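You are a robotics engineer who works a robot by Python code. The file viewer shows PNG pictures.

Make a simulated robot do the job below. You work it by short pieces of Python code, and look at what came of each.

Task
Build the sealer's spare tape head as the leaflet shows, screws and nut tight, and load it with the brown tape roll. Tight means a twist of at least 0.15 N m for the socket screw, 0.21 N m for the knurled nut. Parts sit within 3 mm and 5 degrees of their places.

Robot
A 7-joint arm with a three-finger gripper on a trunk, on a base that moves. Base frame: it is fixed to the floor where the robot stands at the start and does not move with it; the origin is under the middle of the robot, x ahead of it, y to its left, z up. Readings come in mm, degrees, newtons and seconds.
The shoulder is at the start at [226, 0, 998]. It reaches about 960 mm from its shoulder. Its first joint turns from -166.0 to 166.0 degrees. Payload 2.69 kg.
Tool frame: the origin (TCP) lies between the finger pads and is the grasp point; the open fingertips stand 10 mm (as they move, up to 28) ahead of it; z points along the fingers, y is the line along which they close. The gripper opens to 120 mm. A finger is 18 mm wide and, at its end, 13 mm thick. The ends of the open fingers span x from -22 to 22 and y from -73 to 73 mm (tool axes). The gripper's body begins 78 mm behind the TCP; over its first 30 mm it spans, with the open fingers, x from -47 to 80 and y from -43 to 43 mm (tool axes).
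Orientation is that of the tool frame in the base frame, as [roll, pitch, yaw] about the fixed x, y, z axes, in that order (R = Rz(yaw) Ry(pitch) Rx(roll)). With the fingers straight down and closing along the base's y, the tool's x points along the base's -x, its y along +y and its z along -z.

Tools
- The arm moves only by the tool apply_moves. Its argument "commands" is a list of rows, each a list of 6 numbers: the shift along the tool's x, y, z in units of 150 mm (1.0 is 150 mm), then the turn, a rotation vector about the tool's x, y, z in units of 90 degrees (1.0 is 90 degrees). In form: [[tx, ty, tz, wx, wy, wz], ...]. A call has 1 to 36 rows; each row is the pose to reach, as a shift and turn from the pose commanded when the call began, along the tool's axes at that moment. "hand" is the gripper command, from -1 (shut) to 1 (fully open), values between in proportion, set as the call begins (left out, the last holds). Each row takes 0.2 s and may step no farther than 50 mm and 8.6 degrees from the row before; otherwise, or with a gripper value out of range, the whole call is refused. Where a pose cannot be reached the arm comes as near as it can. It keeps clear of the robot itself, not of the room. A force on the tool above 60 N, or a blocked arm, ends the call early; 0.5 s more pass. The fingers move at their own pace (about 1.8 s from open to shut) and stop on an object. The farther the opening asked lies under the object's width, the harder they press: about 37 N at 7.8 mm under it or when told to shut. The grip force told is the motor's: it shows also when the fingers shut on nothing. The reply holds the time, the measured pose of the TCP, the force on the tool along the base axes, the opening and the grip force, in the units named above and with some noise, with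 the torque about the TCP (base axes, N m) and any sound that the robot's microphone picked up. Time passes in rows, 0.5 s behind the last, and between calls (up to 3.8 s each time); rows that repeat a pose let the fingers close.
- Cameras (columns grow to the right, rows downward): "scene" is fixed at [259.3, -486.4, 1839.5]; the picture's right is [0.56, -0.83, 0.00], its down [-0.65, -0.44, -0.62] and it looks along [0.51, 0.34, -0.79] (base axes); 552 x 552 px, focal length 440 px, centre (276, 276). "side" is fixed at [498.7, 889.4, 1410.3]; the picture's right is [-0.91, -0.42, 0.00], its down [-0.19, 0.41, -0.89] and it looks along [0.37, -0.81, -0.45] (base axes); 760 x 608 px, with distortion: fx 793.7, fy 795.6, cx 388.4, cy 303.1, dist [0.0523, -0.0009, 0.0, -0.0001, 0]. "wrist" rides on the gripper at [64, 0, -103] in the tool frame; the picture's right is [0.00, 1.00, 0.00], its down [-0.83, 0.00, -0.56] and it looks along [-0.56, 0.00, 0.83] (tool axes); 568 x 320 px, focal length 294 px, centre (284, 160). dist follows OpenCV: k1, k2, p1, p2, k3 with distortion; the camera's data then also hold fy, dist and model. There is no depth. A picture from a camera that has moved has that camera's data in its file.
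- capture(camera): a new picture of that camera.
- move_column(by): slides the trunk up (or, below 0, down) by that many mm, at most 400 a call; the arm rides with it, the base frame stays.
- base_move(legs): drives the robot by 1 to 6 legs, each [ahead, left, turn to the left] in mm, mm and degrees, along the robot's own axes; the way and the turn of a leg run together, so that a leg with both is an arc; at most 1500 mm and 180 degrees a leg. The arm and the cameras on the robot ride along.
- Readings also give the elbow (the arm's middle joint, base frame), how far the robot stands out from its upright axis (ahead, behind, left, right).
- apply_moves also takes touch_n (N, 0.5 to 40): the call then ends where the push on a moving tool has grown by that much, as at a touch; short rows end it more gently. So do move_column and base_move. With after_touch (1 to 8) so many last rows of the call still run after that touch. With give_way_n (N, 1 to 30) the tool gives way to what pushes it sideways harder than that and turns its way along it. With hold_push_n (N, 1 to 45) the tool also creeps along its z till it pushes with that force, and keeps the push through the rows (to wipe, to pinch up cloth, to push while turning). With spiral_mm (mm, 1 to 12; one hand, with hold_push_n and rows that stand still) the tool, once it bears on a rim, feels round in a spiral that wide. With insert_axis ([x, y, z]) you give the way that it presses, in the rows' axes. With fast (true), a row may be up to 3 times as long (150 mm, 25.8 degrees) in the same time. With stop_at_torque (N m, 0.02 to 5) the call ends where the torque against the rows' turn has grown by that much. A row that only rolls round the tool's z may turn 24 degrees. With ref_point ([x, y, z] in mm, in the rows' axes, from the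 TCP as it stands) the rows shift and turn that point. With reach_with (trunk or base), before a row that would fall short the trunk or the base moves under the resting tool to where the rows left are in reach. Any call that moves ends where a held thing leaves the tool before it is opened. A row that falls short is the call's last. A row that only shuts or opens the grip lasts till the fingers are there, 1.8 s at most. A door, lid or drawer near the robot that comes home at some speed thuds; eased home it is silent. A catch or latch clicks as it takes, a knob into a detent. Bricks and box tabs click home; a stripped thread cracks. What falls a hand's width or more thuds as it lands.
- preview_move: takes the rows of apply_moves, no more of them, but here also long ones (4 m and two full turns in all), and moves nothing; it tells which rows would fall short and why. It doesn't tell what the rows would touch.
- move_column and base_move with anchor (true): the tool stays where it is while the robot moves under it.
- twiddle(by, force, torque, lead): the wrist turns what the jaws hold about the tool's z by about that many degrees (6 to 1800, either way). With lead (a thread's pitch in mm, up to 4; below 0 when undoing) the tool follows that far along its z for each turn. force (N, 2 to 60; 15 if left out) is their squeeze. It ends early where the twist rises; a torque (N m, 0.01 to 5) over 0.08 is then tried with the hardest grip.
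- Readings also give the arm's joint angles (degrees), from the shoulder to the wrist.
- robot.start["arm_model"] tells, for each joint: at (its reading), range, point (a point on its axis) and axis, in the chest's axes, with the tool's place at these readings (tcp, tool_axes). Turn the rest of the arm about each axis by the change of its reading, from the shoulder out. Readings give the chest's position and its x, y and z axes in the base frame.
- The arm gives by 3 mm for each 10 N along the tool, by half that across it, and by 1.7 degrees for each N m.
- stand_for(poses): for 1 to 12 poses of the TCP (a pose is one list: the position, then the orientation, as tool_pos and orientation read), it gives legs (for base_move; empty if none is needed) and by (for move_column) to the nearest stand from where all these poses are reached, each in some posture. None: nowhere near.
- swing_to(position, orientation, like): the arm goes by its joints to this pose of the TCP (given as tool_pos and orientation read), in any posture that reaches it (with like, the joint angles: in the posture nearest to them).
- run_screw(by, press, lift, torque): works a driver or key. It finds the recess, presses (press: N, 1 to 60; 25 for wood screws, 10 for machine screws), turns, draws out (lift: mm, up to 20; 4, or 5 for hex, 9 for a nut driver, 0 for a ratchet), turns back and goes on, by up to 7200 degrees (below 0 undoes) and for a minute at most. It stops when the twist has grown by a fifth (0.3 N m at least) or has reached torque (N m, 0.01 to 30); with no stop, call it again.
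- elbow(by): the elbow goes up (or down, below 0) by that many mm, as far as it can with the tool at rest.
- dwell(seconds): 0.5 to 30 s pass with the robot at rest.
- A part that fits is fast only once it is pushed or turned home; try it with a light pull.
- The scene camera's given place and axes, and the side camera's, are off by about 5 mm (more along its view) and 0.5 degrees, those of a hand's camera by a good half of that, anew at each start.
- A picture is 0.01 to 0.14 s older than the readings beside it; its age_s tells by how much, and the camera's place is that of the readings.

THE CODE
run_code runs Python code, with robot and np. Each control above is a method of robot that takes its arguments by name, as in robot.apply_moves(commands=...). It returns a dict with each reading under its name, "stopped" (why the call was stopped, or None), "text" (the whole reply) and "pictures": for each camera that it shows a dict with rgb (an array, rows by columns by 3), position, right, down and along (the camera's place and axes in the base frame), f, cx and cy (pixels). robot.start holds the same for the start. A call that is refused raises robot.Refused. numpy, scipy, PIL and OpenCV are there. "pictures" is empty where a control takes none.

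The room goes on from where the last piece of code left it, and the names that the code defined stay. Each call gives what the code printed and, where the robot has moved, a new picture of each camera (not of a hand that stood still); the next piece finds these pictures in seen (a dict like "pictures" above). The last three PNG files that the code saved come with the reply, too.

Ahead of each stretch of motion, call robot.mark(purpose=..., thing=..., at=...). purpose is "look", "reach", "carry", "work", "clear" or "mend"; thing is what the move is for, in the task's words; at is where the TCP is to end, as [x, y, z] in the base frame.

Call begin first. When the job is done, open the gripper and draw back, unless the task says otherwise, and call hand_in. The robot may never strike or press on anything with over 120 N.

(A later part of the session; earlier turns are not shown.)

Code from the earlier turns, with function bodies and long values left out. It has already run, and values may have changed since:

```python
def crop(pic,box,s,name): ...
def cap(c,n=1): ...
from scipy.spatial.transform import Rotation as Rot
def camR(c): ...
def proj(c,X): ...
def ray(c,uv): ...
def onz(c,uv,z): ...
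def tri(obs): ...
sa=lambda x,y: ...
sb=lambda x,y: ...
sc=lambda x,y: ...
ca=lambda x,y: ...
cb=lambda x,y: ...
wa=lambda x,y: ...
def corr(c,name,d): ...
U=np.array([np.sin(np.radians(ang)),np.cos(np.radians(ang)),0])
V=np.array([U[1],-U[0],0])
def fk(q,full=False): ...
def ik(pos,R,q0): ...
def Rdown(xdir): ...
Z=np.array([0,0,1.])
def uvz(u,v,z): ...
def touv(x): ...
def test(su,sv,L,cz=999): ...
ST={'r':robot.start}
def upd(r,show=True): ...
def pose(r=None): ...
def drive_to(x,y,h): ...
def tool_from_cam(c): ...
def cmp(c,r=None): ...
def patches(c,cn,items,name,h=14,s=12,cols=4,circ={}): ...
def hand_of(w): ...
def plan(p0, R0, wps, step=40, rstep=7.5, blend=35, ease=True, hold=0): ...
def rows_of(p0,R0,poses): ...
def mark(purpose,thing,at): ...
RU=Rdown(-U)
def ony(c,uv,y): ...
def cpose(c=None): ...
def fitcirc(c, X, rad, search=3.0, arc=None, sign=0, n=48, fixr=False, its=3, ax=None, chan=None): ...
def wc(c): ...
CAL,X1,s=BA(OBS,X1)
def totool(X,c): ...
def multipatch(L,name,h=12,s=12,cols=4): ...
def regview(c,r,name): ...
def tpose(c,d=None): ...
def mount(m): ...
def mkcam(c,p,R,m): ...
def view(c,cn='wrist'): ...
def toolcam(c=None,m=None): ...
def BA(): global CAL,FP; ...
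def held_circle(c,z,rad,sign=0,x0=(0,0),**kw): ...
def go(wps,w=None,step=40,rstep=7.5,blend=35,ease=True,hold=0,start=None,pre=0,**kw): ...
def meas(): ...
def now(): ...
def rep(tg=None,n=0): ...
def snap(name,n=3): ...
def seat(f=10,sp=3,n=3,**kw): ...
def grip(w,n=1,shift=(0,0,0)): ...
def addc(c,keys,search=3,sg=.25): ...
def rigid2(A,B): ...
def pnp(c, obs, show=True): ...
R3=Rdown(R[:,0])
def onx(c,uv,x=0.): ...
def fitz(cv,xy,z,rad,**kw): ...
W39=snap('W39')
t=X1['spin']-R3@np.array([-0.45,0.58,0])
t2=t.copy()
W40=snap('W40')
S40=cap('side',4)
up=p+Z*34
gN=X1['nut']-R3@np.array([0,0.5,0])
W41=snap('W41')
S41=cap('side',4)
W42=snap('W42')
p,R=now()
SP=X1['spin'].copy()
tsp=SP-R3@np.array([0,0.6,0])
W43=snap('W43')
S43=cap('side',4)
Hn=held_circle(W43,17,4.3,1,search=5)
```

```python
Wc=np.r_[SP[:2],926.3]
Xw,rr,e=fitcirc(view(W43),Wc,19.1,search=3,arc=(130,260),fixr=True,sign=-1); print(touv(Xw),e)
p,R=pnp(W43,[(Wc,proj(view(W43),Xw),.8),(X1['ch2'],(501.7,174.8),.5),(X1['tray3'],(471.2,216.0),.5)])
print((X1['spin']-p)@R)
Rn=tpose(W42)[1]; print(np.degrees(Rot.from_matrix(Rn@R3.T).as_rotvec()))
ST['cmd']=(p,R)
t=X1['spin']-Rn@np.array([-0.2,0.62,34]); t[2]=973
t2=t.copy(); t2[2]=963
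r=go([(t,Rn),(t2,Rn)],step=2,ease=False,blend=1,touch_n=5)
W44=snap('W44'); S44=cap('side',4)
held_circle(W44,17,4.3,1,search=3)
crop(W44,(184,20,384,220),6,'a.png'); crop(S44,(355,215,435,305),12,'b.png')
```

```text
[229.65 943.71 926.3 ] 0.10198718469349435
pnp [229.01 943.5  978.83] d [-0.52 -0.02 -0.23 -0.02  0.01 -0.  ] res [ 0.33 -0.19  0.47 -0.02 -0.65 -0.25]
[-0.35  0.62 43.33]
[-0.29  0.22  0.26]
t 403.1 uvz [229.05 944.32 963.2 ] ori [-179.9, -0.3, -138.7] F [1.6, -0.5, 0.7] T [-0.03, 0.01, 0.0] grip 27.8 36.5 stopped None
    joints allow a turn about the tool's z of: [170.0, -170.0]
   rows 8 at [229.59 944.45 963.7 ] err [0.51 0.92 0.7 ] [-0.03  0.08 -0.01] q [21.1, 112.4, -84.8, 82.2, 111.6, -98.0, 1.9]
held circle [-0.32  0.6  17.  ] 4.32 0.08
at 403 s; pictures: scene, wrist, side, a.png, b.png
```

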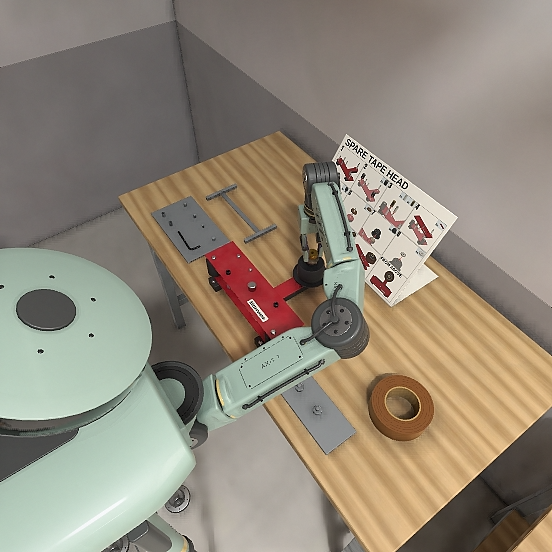

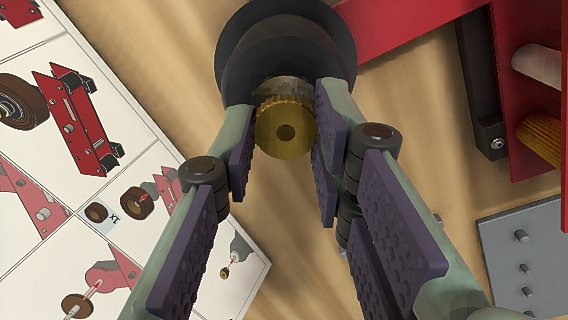

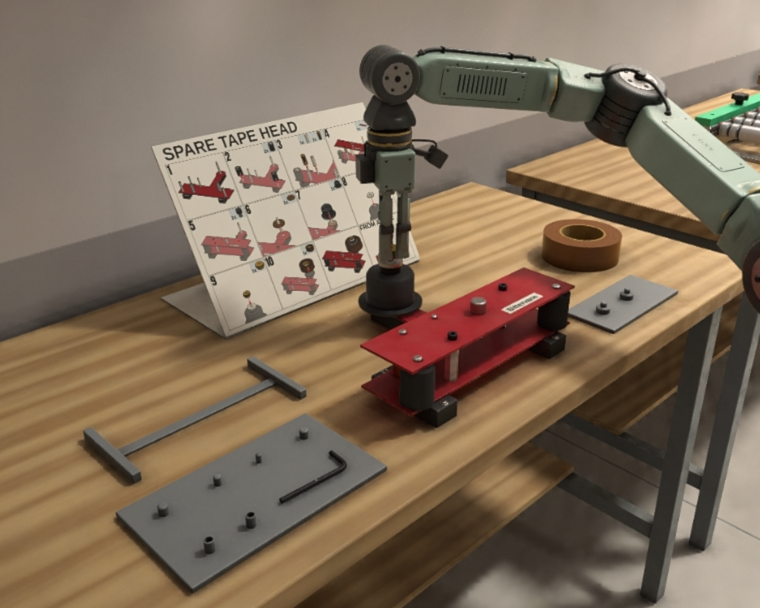

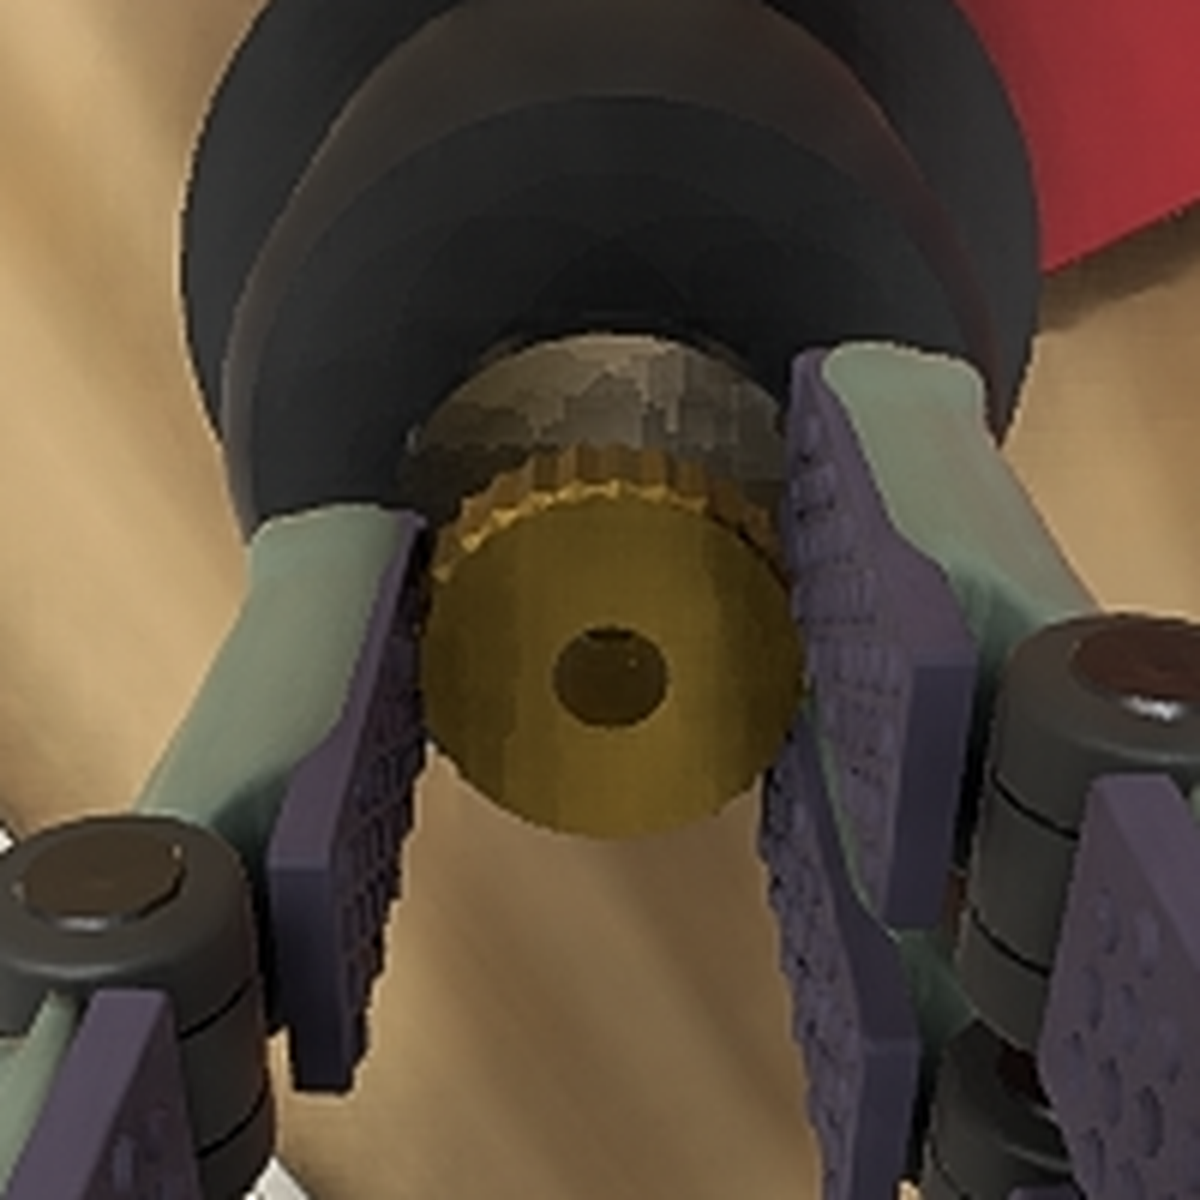

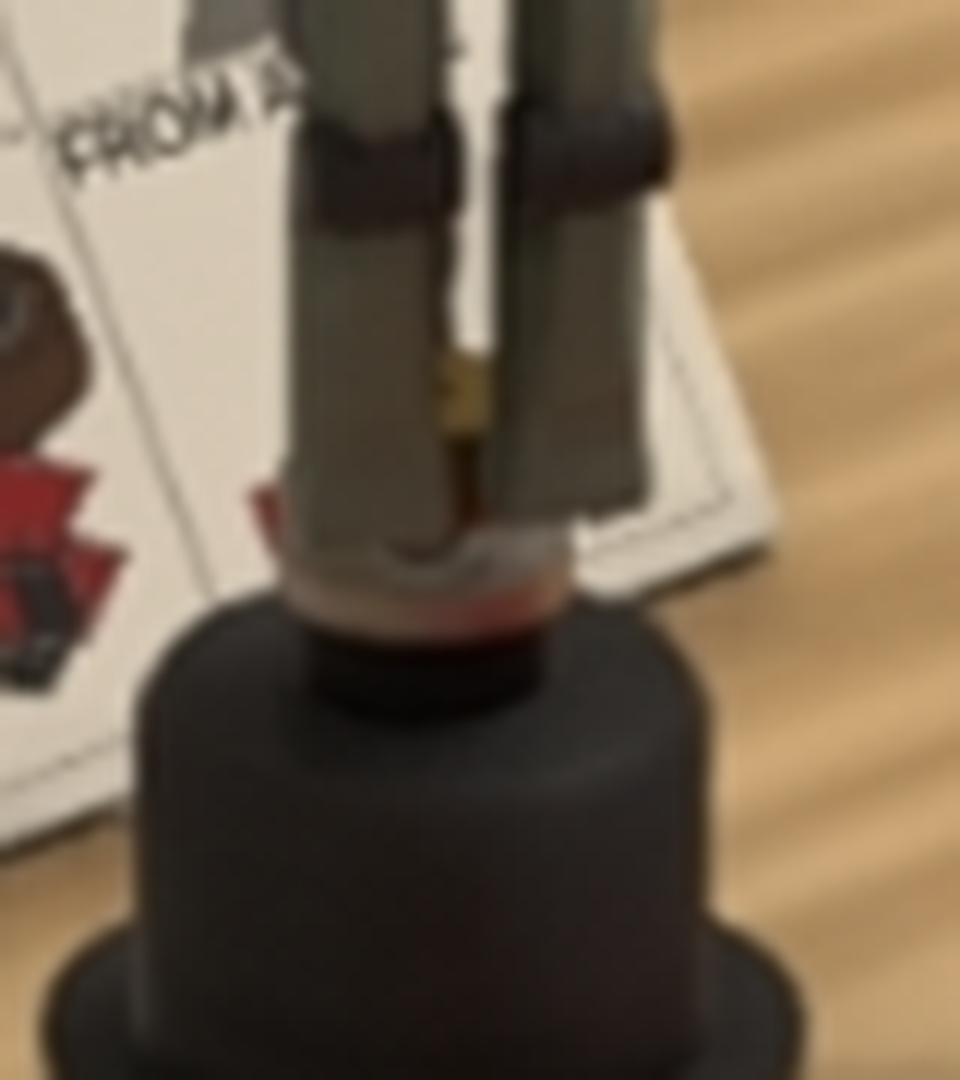

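```python
mark('work','knurled nut',meas()[0]-Z*2)
rows=[[0.]*6]*2+[[0,0,0,0,0,8*(i+1)/90] for i in range(20)]
r=upd(robot.apply_moves(commands=rows,hold_push_n=4,ref_point=[-0.25,0.6,0],stop_at_torque=0.15)); ST['cmd']=None; rep(); print(r['joint angles'])
W45=snap('W45'); S45=cap('side',4)
held_circle(W45,17,4.3,1,search=3)
crop(W45,(184,20,384,220),6,'a.png'); crop(S45,(355,215,435,305),12,'b.png')
```

```text
t 407.9 uvz [229.61 944.11 962.3 ] ori [-180.0, 0.1, 60.9] F [1.7, -0.1, 5.9] T [-0.05, 0.04, 0.06] grip 27.8 35.3 stopped None
    joints allow a turn about the tool's z of: [10.0, -330.0]
   at [229.97 943.51 963.03] tilt [-0.05 -0.01]
[21.2, 121.5, -95.3, 82.4, 122.0, -89.6, 158.1]
held circle [-0.34  0.61 17.  ] 4.27 0.09
at 408 s; pictures: scene, wrist, side, a.png, b.png
```

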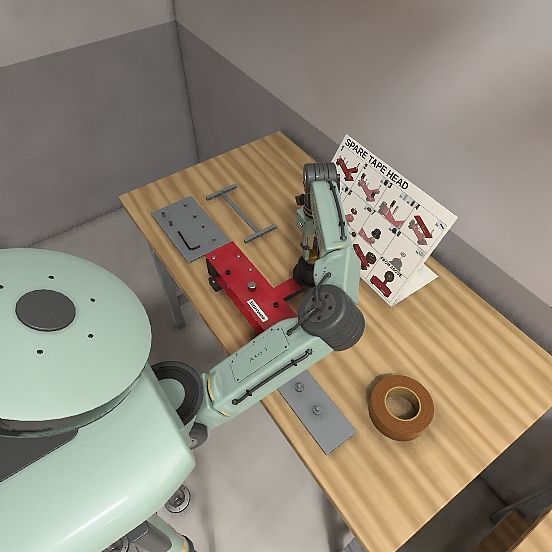

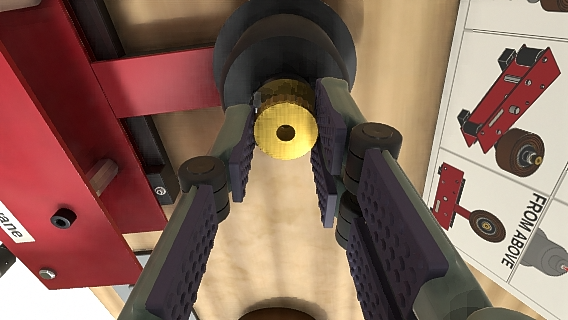

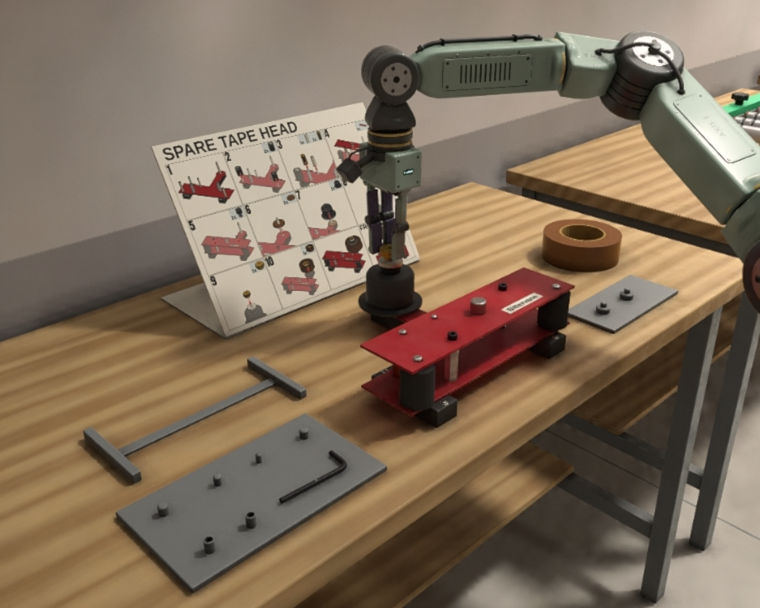

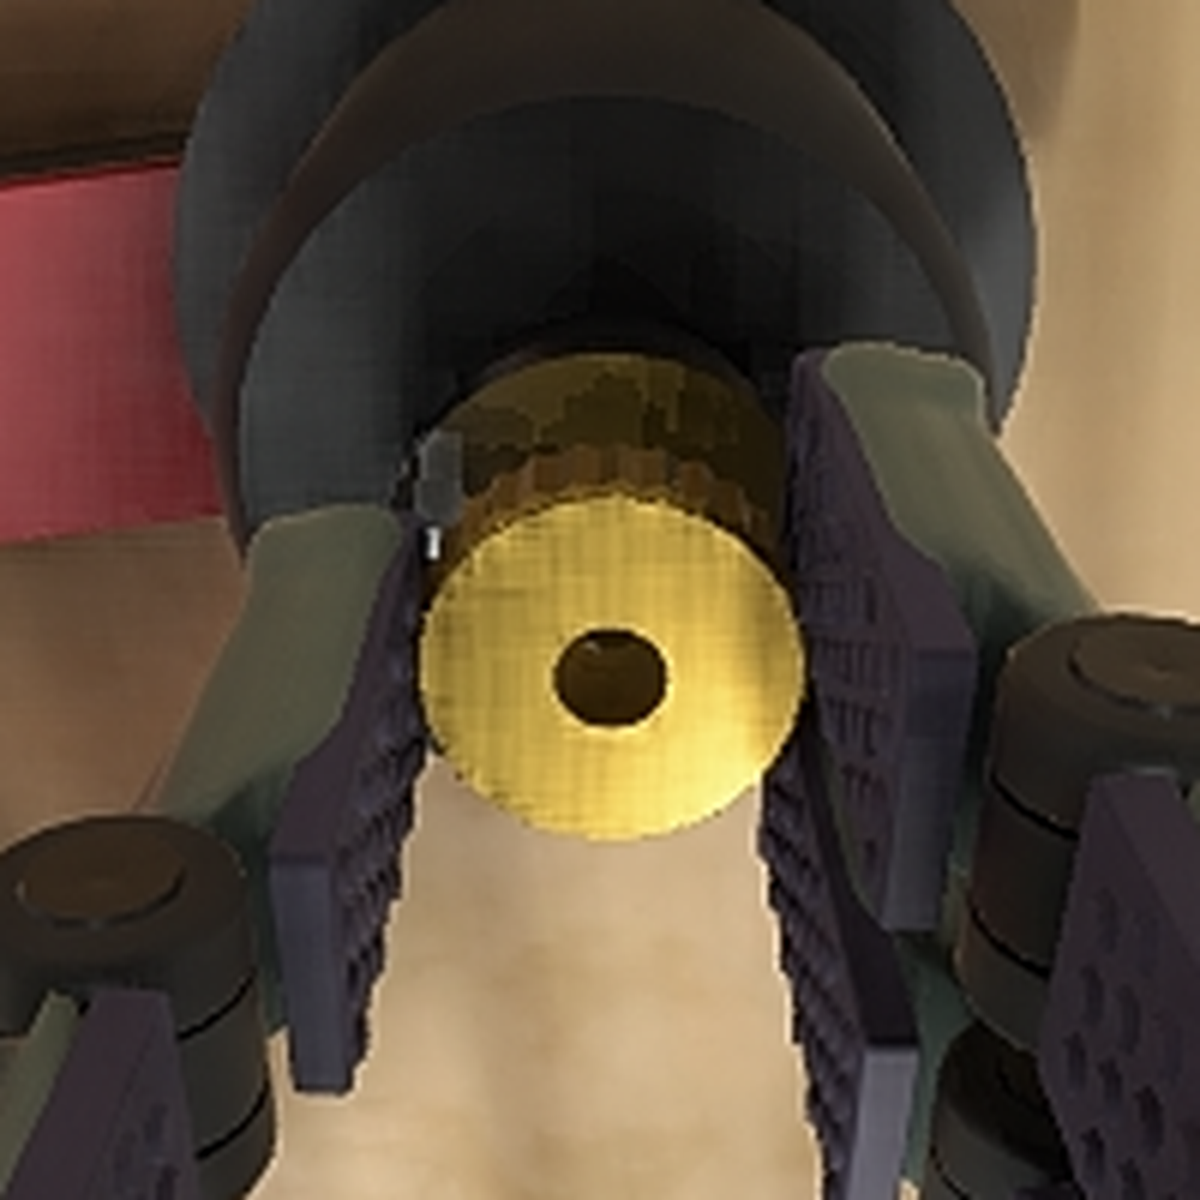

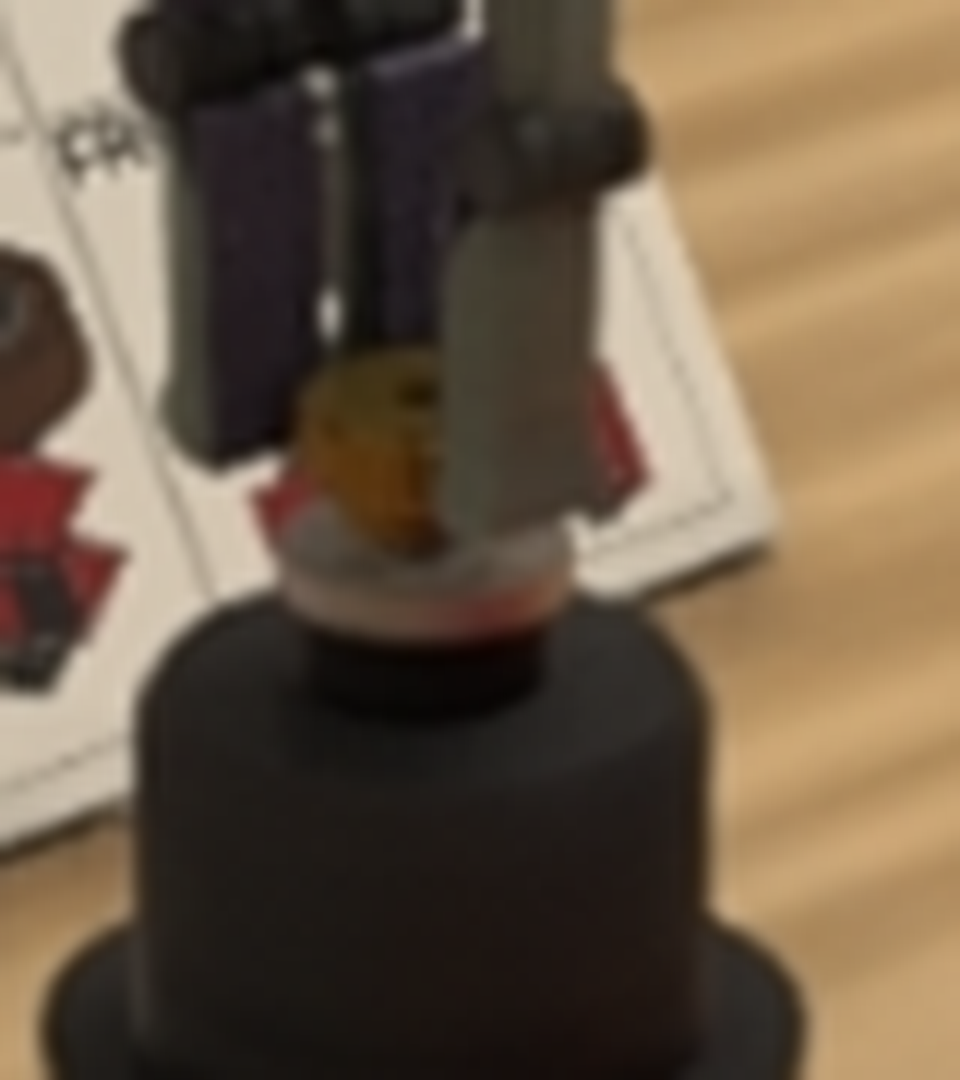

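```python
mark('work','knurled nut',meas()[0]-Z*5)
rows=[[0,0,-1.2/150,0,0,0],[0,0,-2.5/150,0,0,0],[0,0,-2.5/150,0,0,0]]+[[0,0,-2.5/150,0,0,-23.5*(i+1)/90] for i in range(7)]
r=upd(robot.apply_moves(commands=rows,hand=hand_of(37))); rep(); print(r['joint angles'])
W46=snap('W46'); Hn=held_circle(W46,17.5,4.3,1,search=5); held_circle(W46,17.5,14.45,0,Hn[:2],search=3,arc=(100,260))
crop(W46,(184,20,384,220),6,'a.png')
```

```text
t 410.4 uvz [229.7  943.22 963.3 ] ori [-179.9, 0.0, -134.1] F [-0.8, 0.5, -0.2] T [0.01, -0.02, 0.01] grip 36.9 0.0 stopped None
    joints allow a turn about the tool's z of: [180.0, -170.0]
   at [230.21 942.49 963.62] tilt [-0.04  0.07]
[20.2, 105.8, -77.5, 82.6, 104.4, -104.0, -0.6]
held circle [ 0.41 -0.6  17.5 ] 4.28 0.09
held circle [ 0.52 -0.61 17.5 ] 14.5 0.11
at 410 s; pictures: scene, wrist, side, a.png
```

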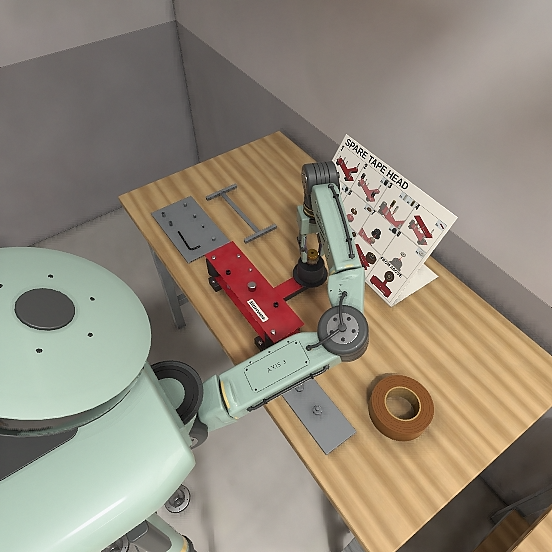

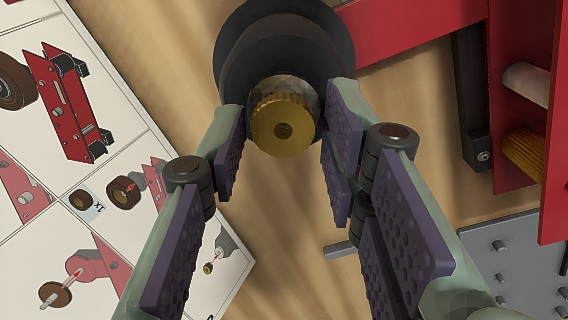

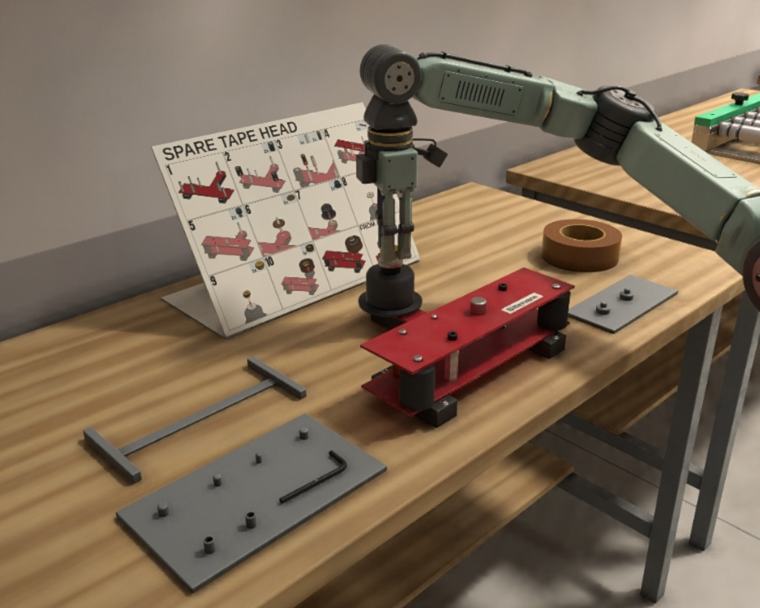

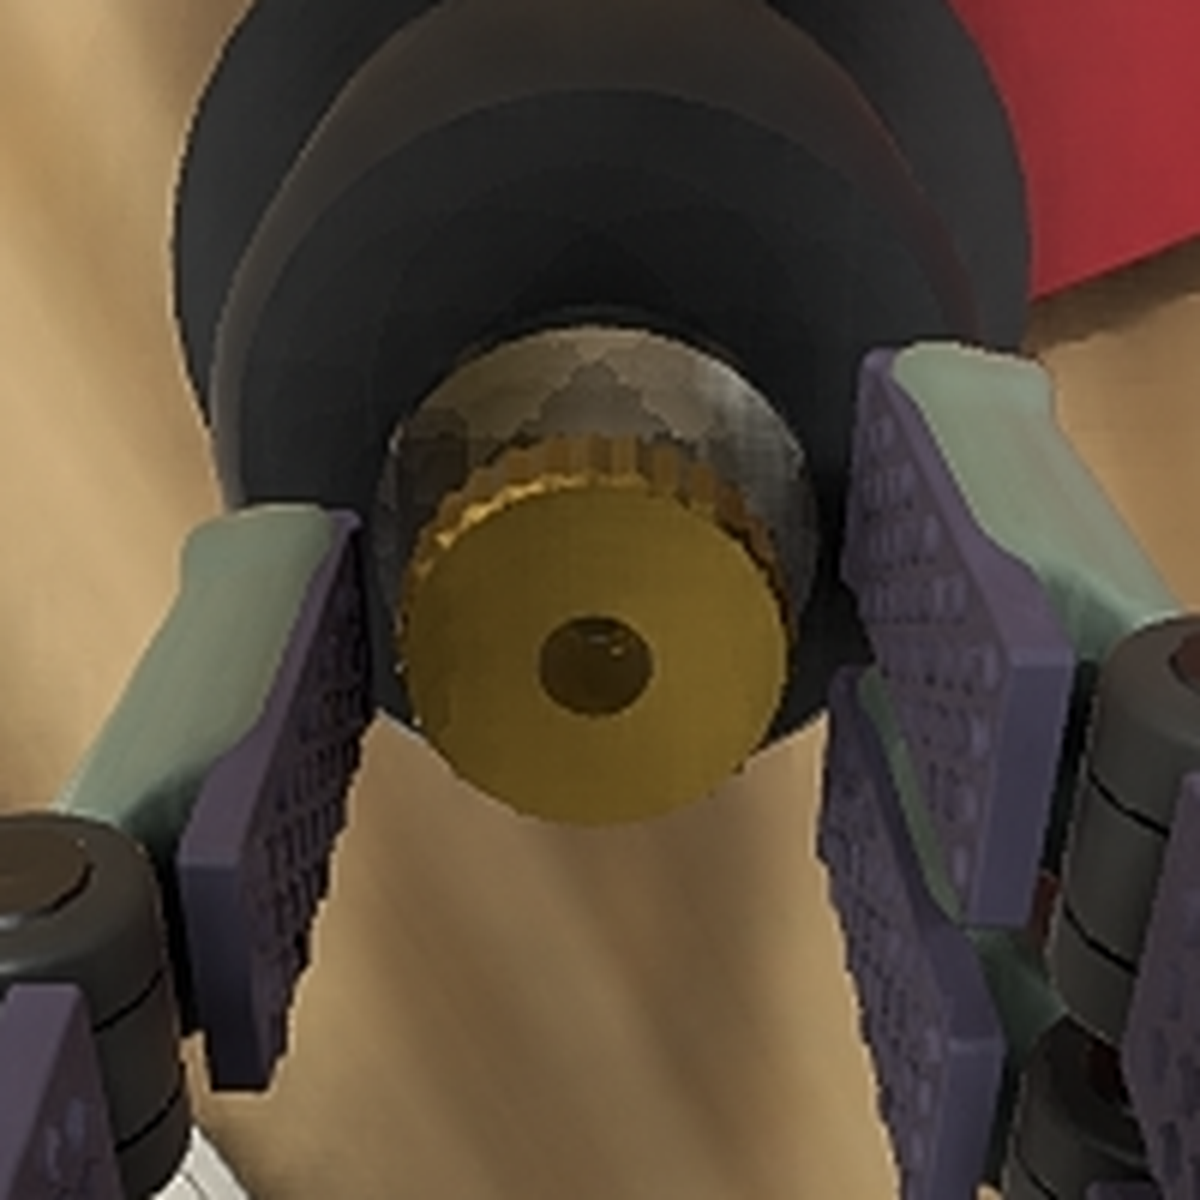

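```python
r=upd(robot.twiddle(by=1800,lead=1.25,torque=0.33,force=15)); ST['cmd']=None; rep(); print(r['joint angles'])
W47=snap('W47'); S47=cap('side',4)
Hn=held_circle(W47,17.5,4.3,1,search=5); held_circle(W47,17.5,14.45,0,Hn[:2],search=3,arc=(100,260))
crop(W47,(184,20,384,220),6,'a.png'); crop(S47,(355,215,435,305),12,'b.png')
```

```text
t 477.9 uvz [227.62 944.22 959.6 ] ori [-179.3, -0.5, 65.2] F [0.2, -0.7, -0.5] T [-0.02, 0.0, 0.02] grip 42.2 0.0 stopped None
    mean force: [-0.14, 0.06, 0.09] | fingers rolled: 1240.0 | strokes: 8
   at [228.52 944.51 958.98] tilt [ 0.52 -0.6 ]
[16.8, 95.0, -65.3, 82.2, 92.8, -114.9, 161.7]
held circle [ 0.49  0.09 17.5 ] 4.32 0.09
held circle [ 0.46  0.15 17.5 ] 14.59 0.09
at 478 s; pictures: scene, wrist, side, a.png, b.png
```

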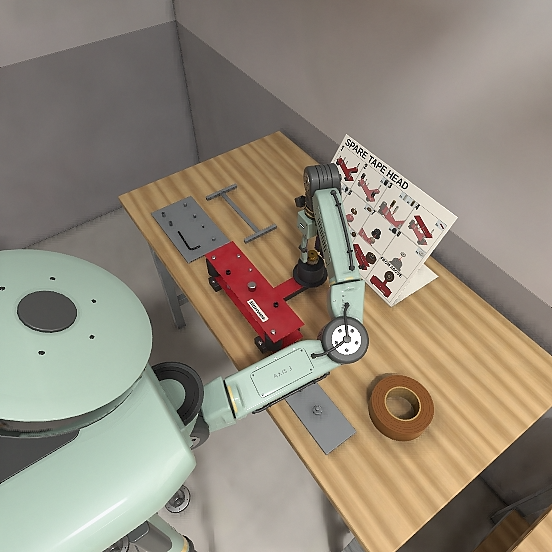

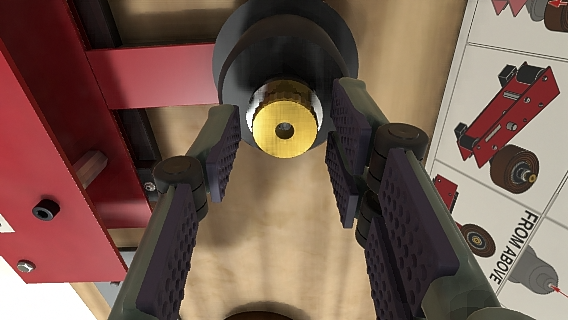

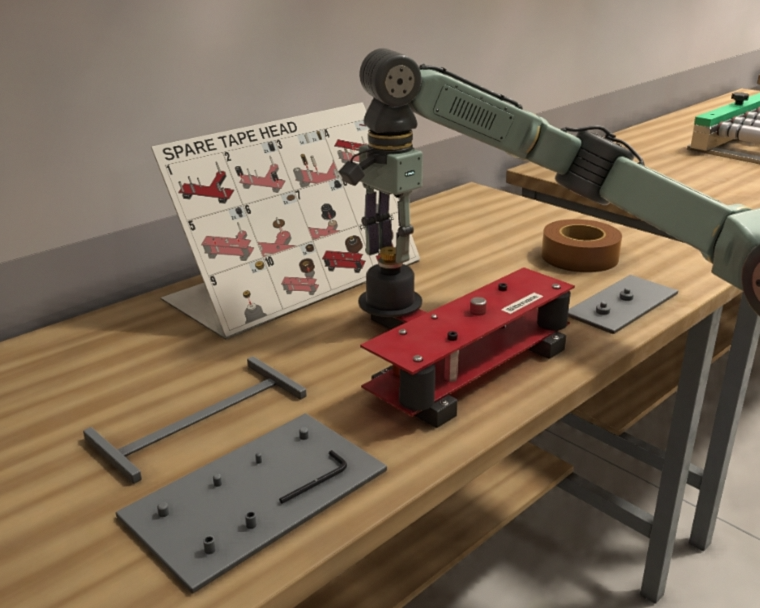

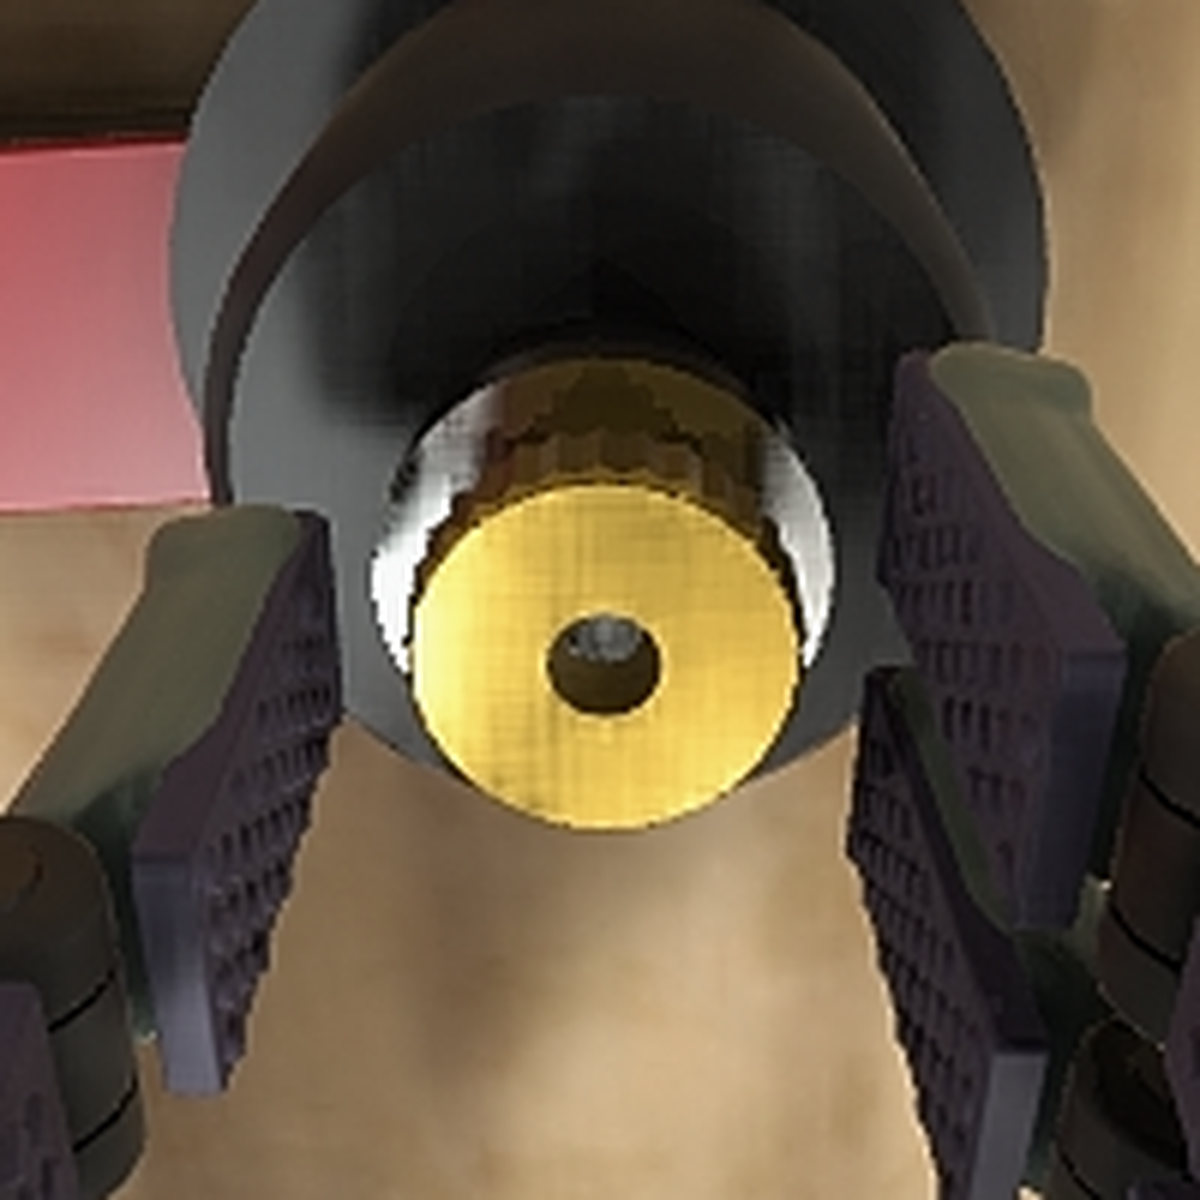

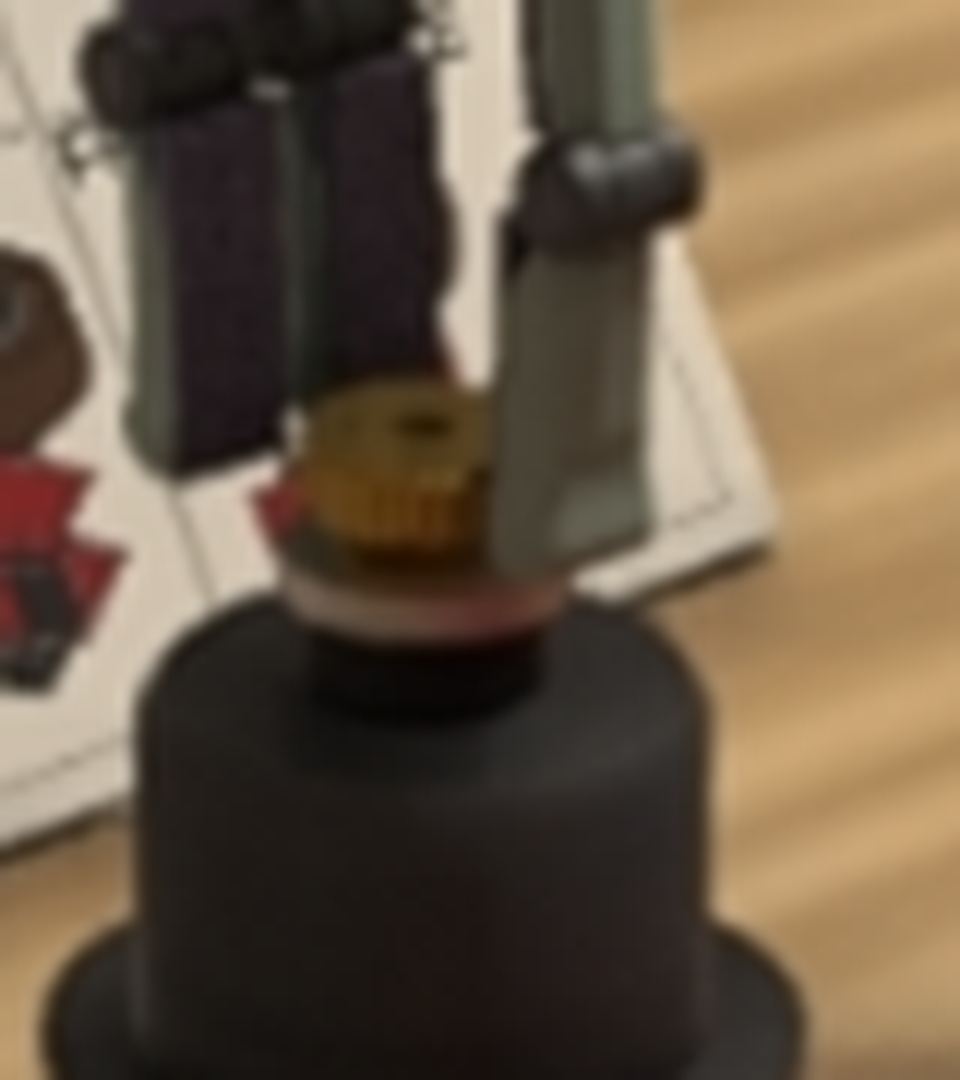

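```python
mark('work','knurled nut',meas()[0]-Z*1)
r=upd(robot.twiddle(by=900,lead=1.25,torque=0.33,force=15)); ST['cmd']=None; rep(); print(r['joint angles'])
W48=snap('W48'); S48=cap('side',4)
Hn=held_circle(W48,17.5,4.3,1,search=5); held_circle(W48,17.5,14.45,0,Hn[:2],search=3,arc=(100,260))
crop(W48,(184,20,384,220),6,'a.png'); crop(S48,(355,215,435,305),12,'b.png')
```

```text
t 509.2 uvz [230.17 943.04 957.5 ] ori [179.8, 0.0, -110.3] F [0.3, 0.0, -0.1] T [-0.02, 0.0, 0.02] grip 42.2 0.0 stopped the twist at the wrist rose to the torque asked for
    mean force: [-0.07, 0.22, -0.05] | fingers rolled: 173.0 | strokes: 4 | stopped: the twist at the wrist rose to the torque asked for
   at [229.48 943.99 957.55] tilt [-0.02 -0.29]
[16.0, 93.8, -64.0, 82.4, 90.8, -116.3, -22.7]
held circle [-1.4   0.13 17.5 ] 4.03 0.16
held circle [-0.6   0.13 17.5 ] 14.95 0.12
at 509 s; pictures: scene, wrist, side, a.png, b.png
```

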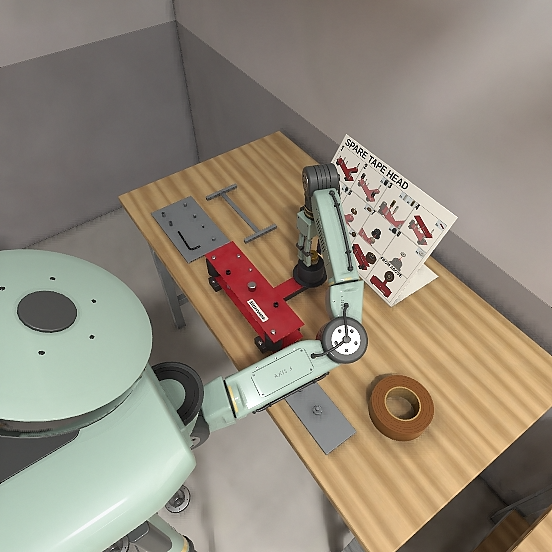

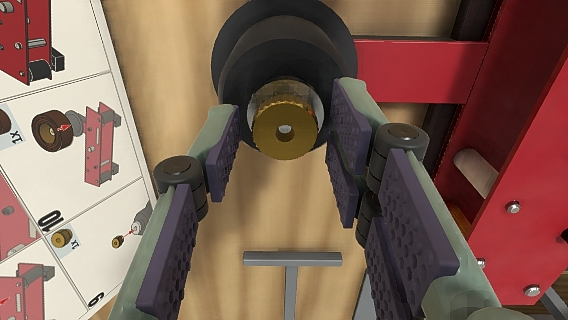

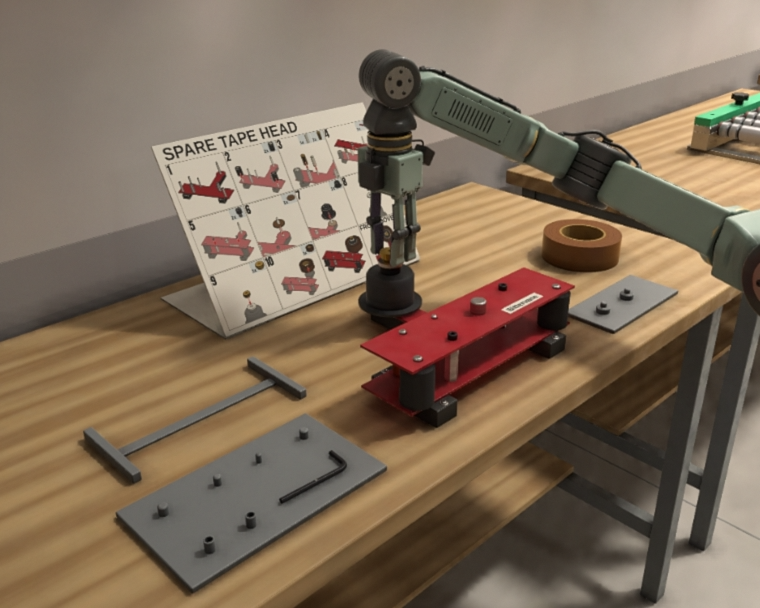

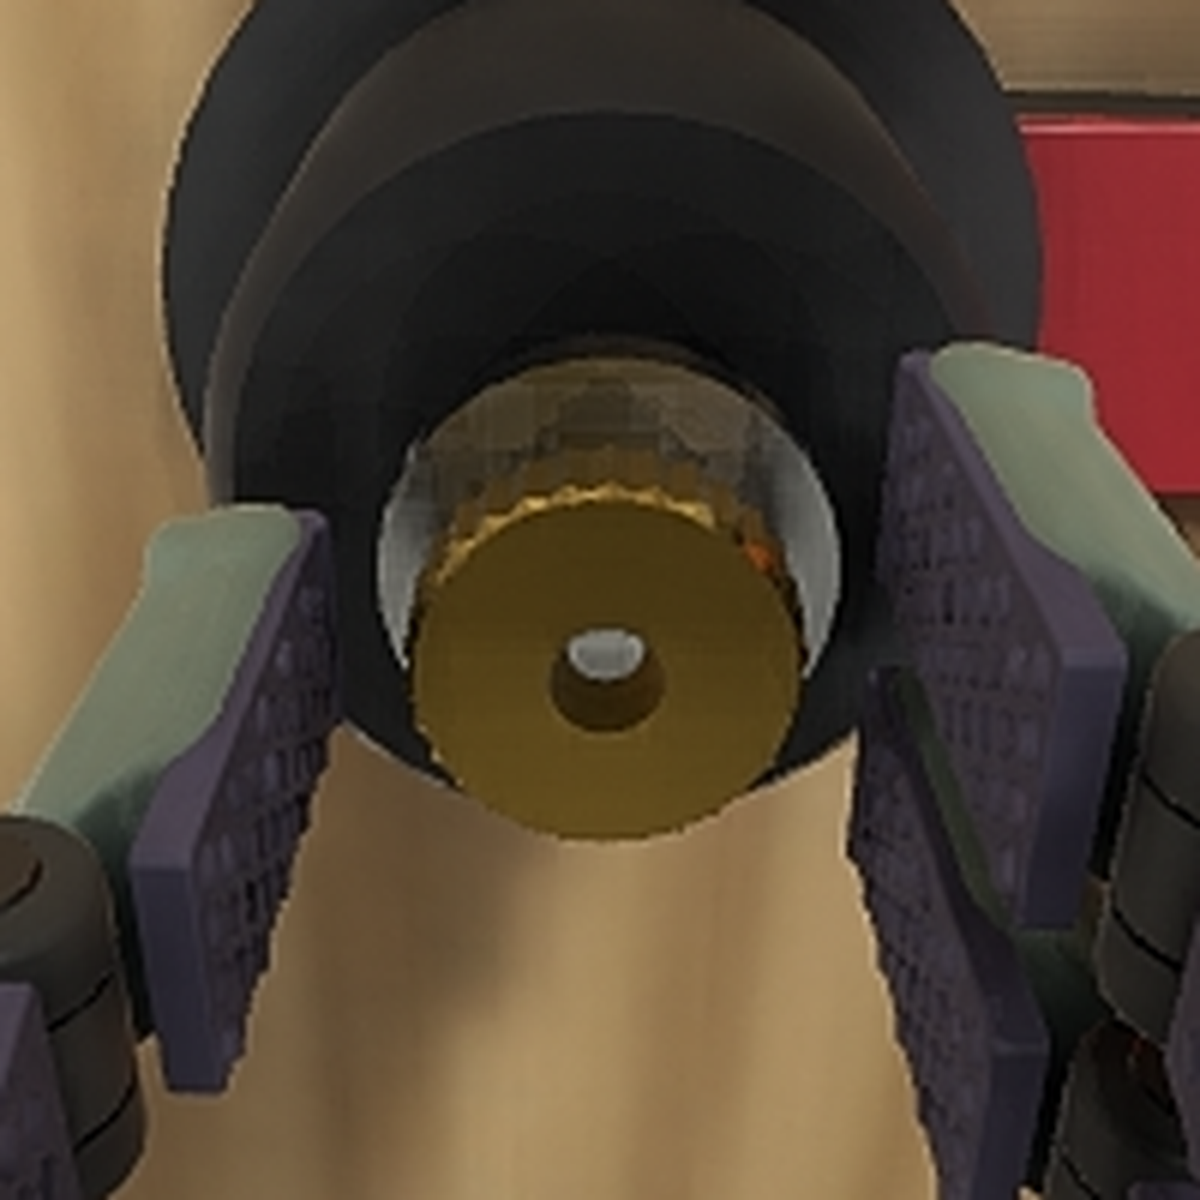

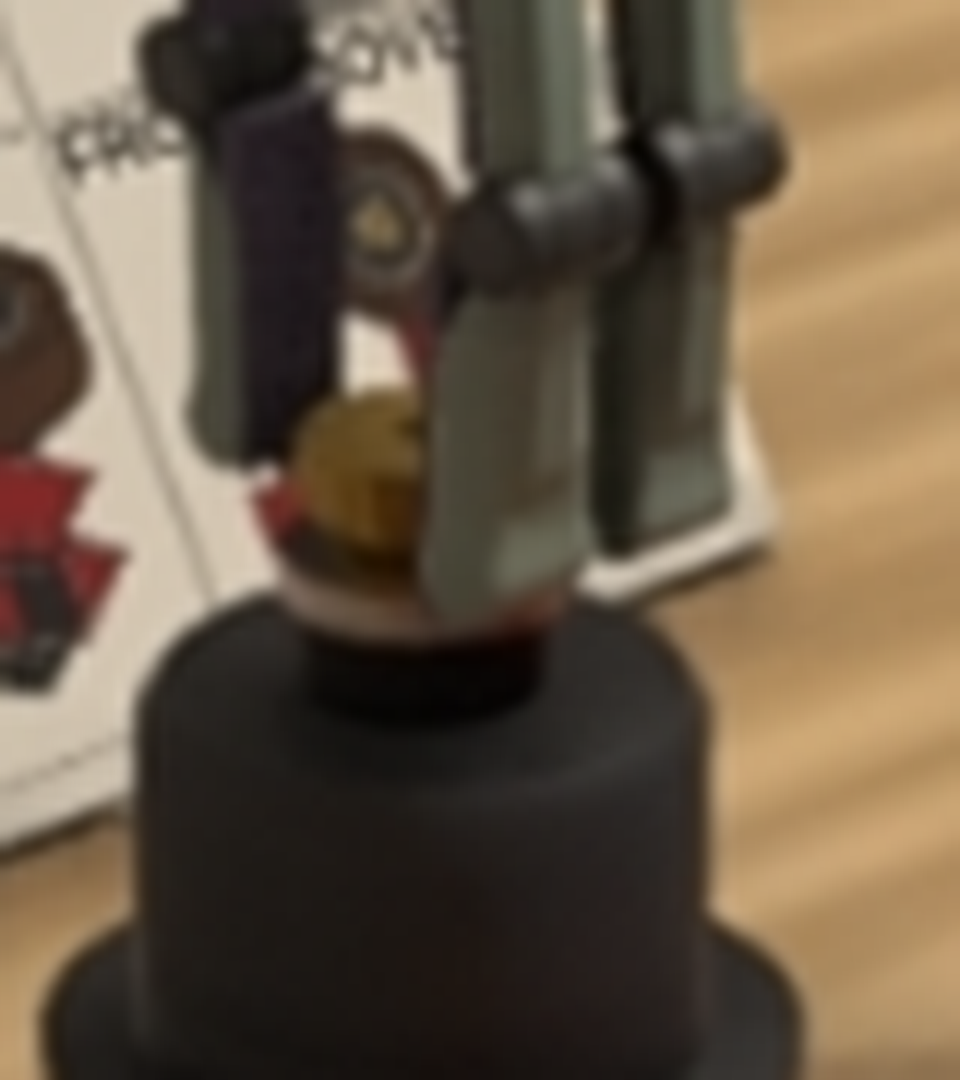

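```python
p,R=meas()
up=p+Z*26-U*4
mark('clear','knurled nut',up)
r=go([(p+Z*19,RU),(up,RU)],w=54,blend=6,start=(p,R))
TP=uvz(-199.3,877.4,869.4)
gT=TP-V*53.4; gT[2]=879
mark('reach','brown tape roll',gT)
r=go([(np.r_[gT[:2],955],RU),(gT,RU)],blend=50,step=45)
W49=snap('W49'); S49=cap('side',4)
for rad in (38,41.3,70):
    X,rr,e=fitcirc(view(W49),TP,rad,search=4,arc=(110,250)); print(touv(X),round(rr,2),round(e,2))
crop(W49,(0,0,568,320),2.6,'a.png'); crop(S49,(530,170,640,280),9,'b.png')
```

```text
t 510.4 uvz [224.68 944.37 984.2 ] ori [179.9, 0.0, -110.8] F [0.4, 1.0, 0.5] T [-0.02, 0.0, -0.01] grip 53.8 0.1 stopped None
    joints allow a turn about the tool's z of: [200.0, -150.0]
   rows 3 at [224.53 944.04 984.19] err [-0.95  0.05  0.63] [ 0.14 -0.04 -0.04] q [18.0, 101.5, -69.0, 80.2, 98.8, -112.4, -23.6]
t 513.6 uvz [-198.53  822.98  878.6 ] ori [180.0, 0.0, -110.8] F [-0.1, -0.3, -0.1] T [-0.01, 0.0, 0.01] grip 53.8 0.1 stopped None
    joints allow a turn about the tool's z of: [130.0, -110.0]
   rows 14 at [-199.31  823.14  879.09] err [-0.01 -0.86  0.09] [ 0.06 -0.04 -0.02] q [86.3, 98.9, -77.7, 113.0, 103.1, -97.8, -61.2]
[-198.96  878.08  869.4 ] 37.82 0.19
[-198.99  878.06  869.4 ] 40.96 0.1
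[-198.82  878.3   869.4 ] 70.13 0.0
at 514 s; pictures: scene, wrist, side, a.png, b.png
```

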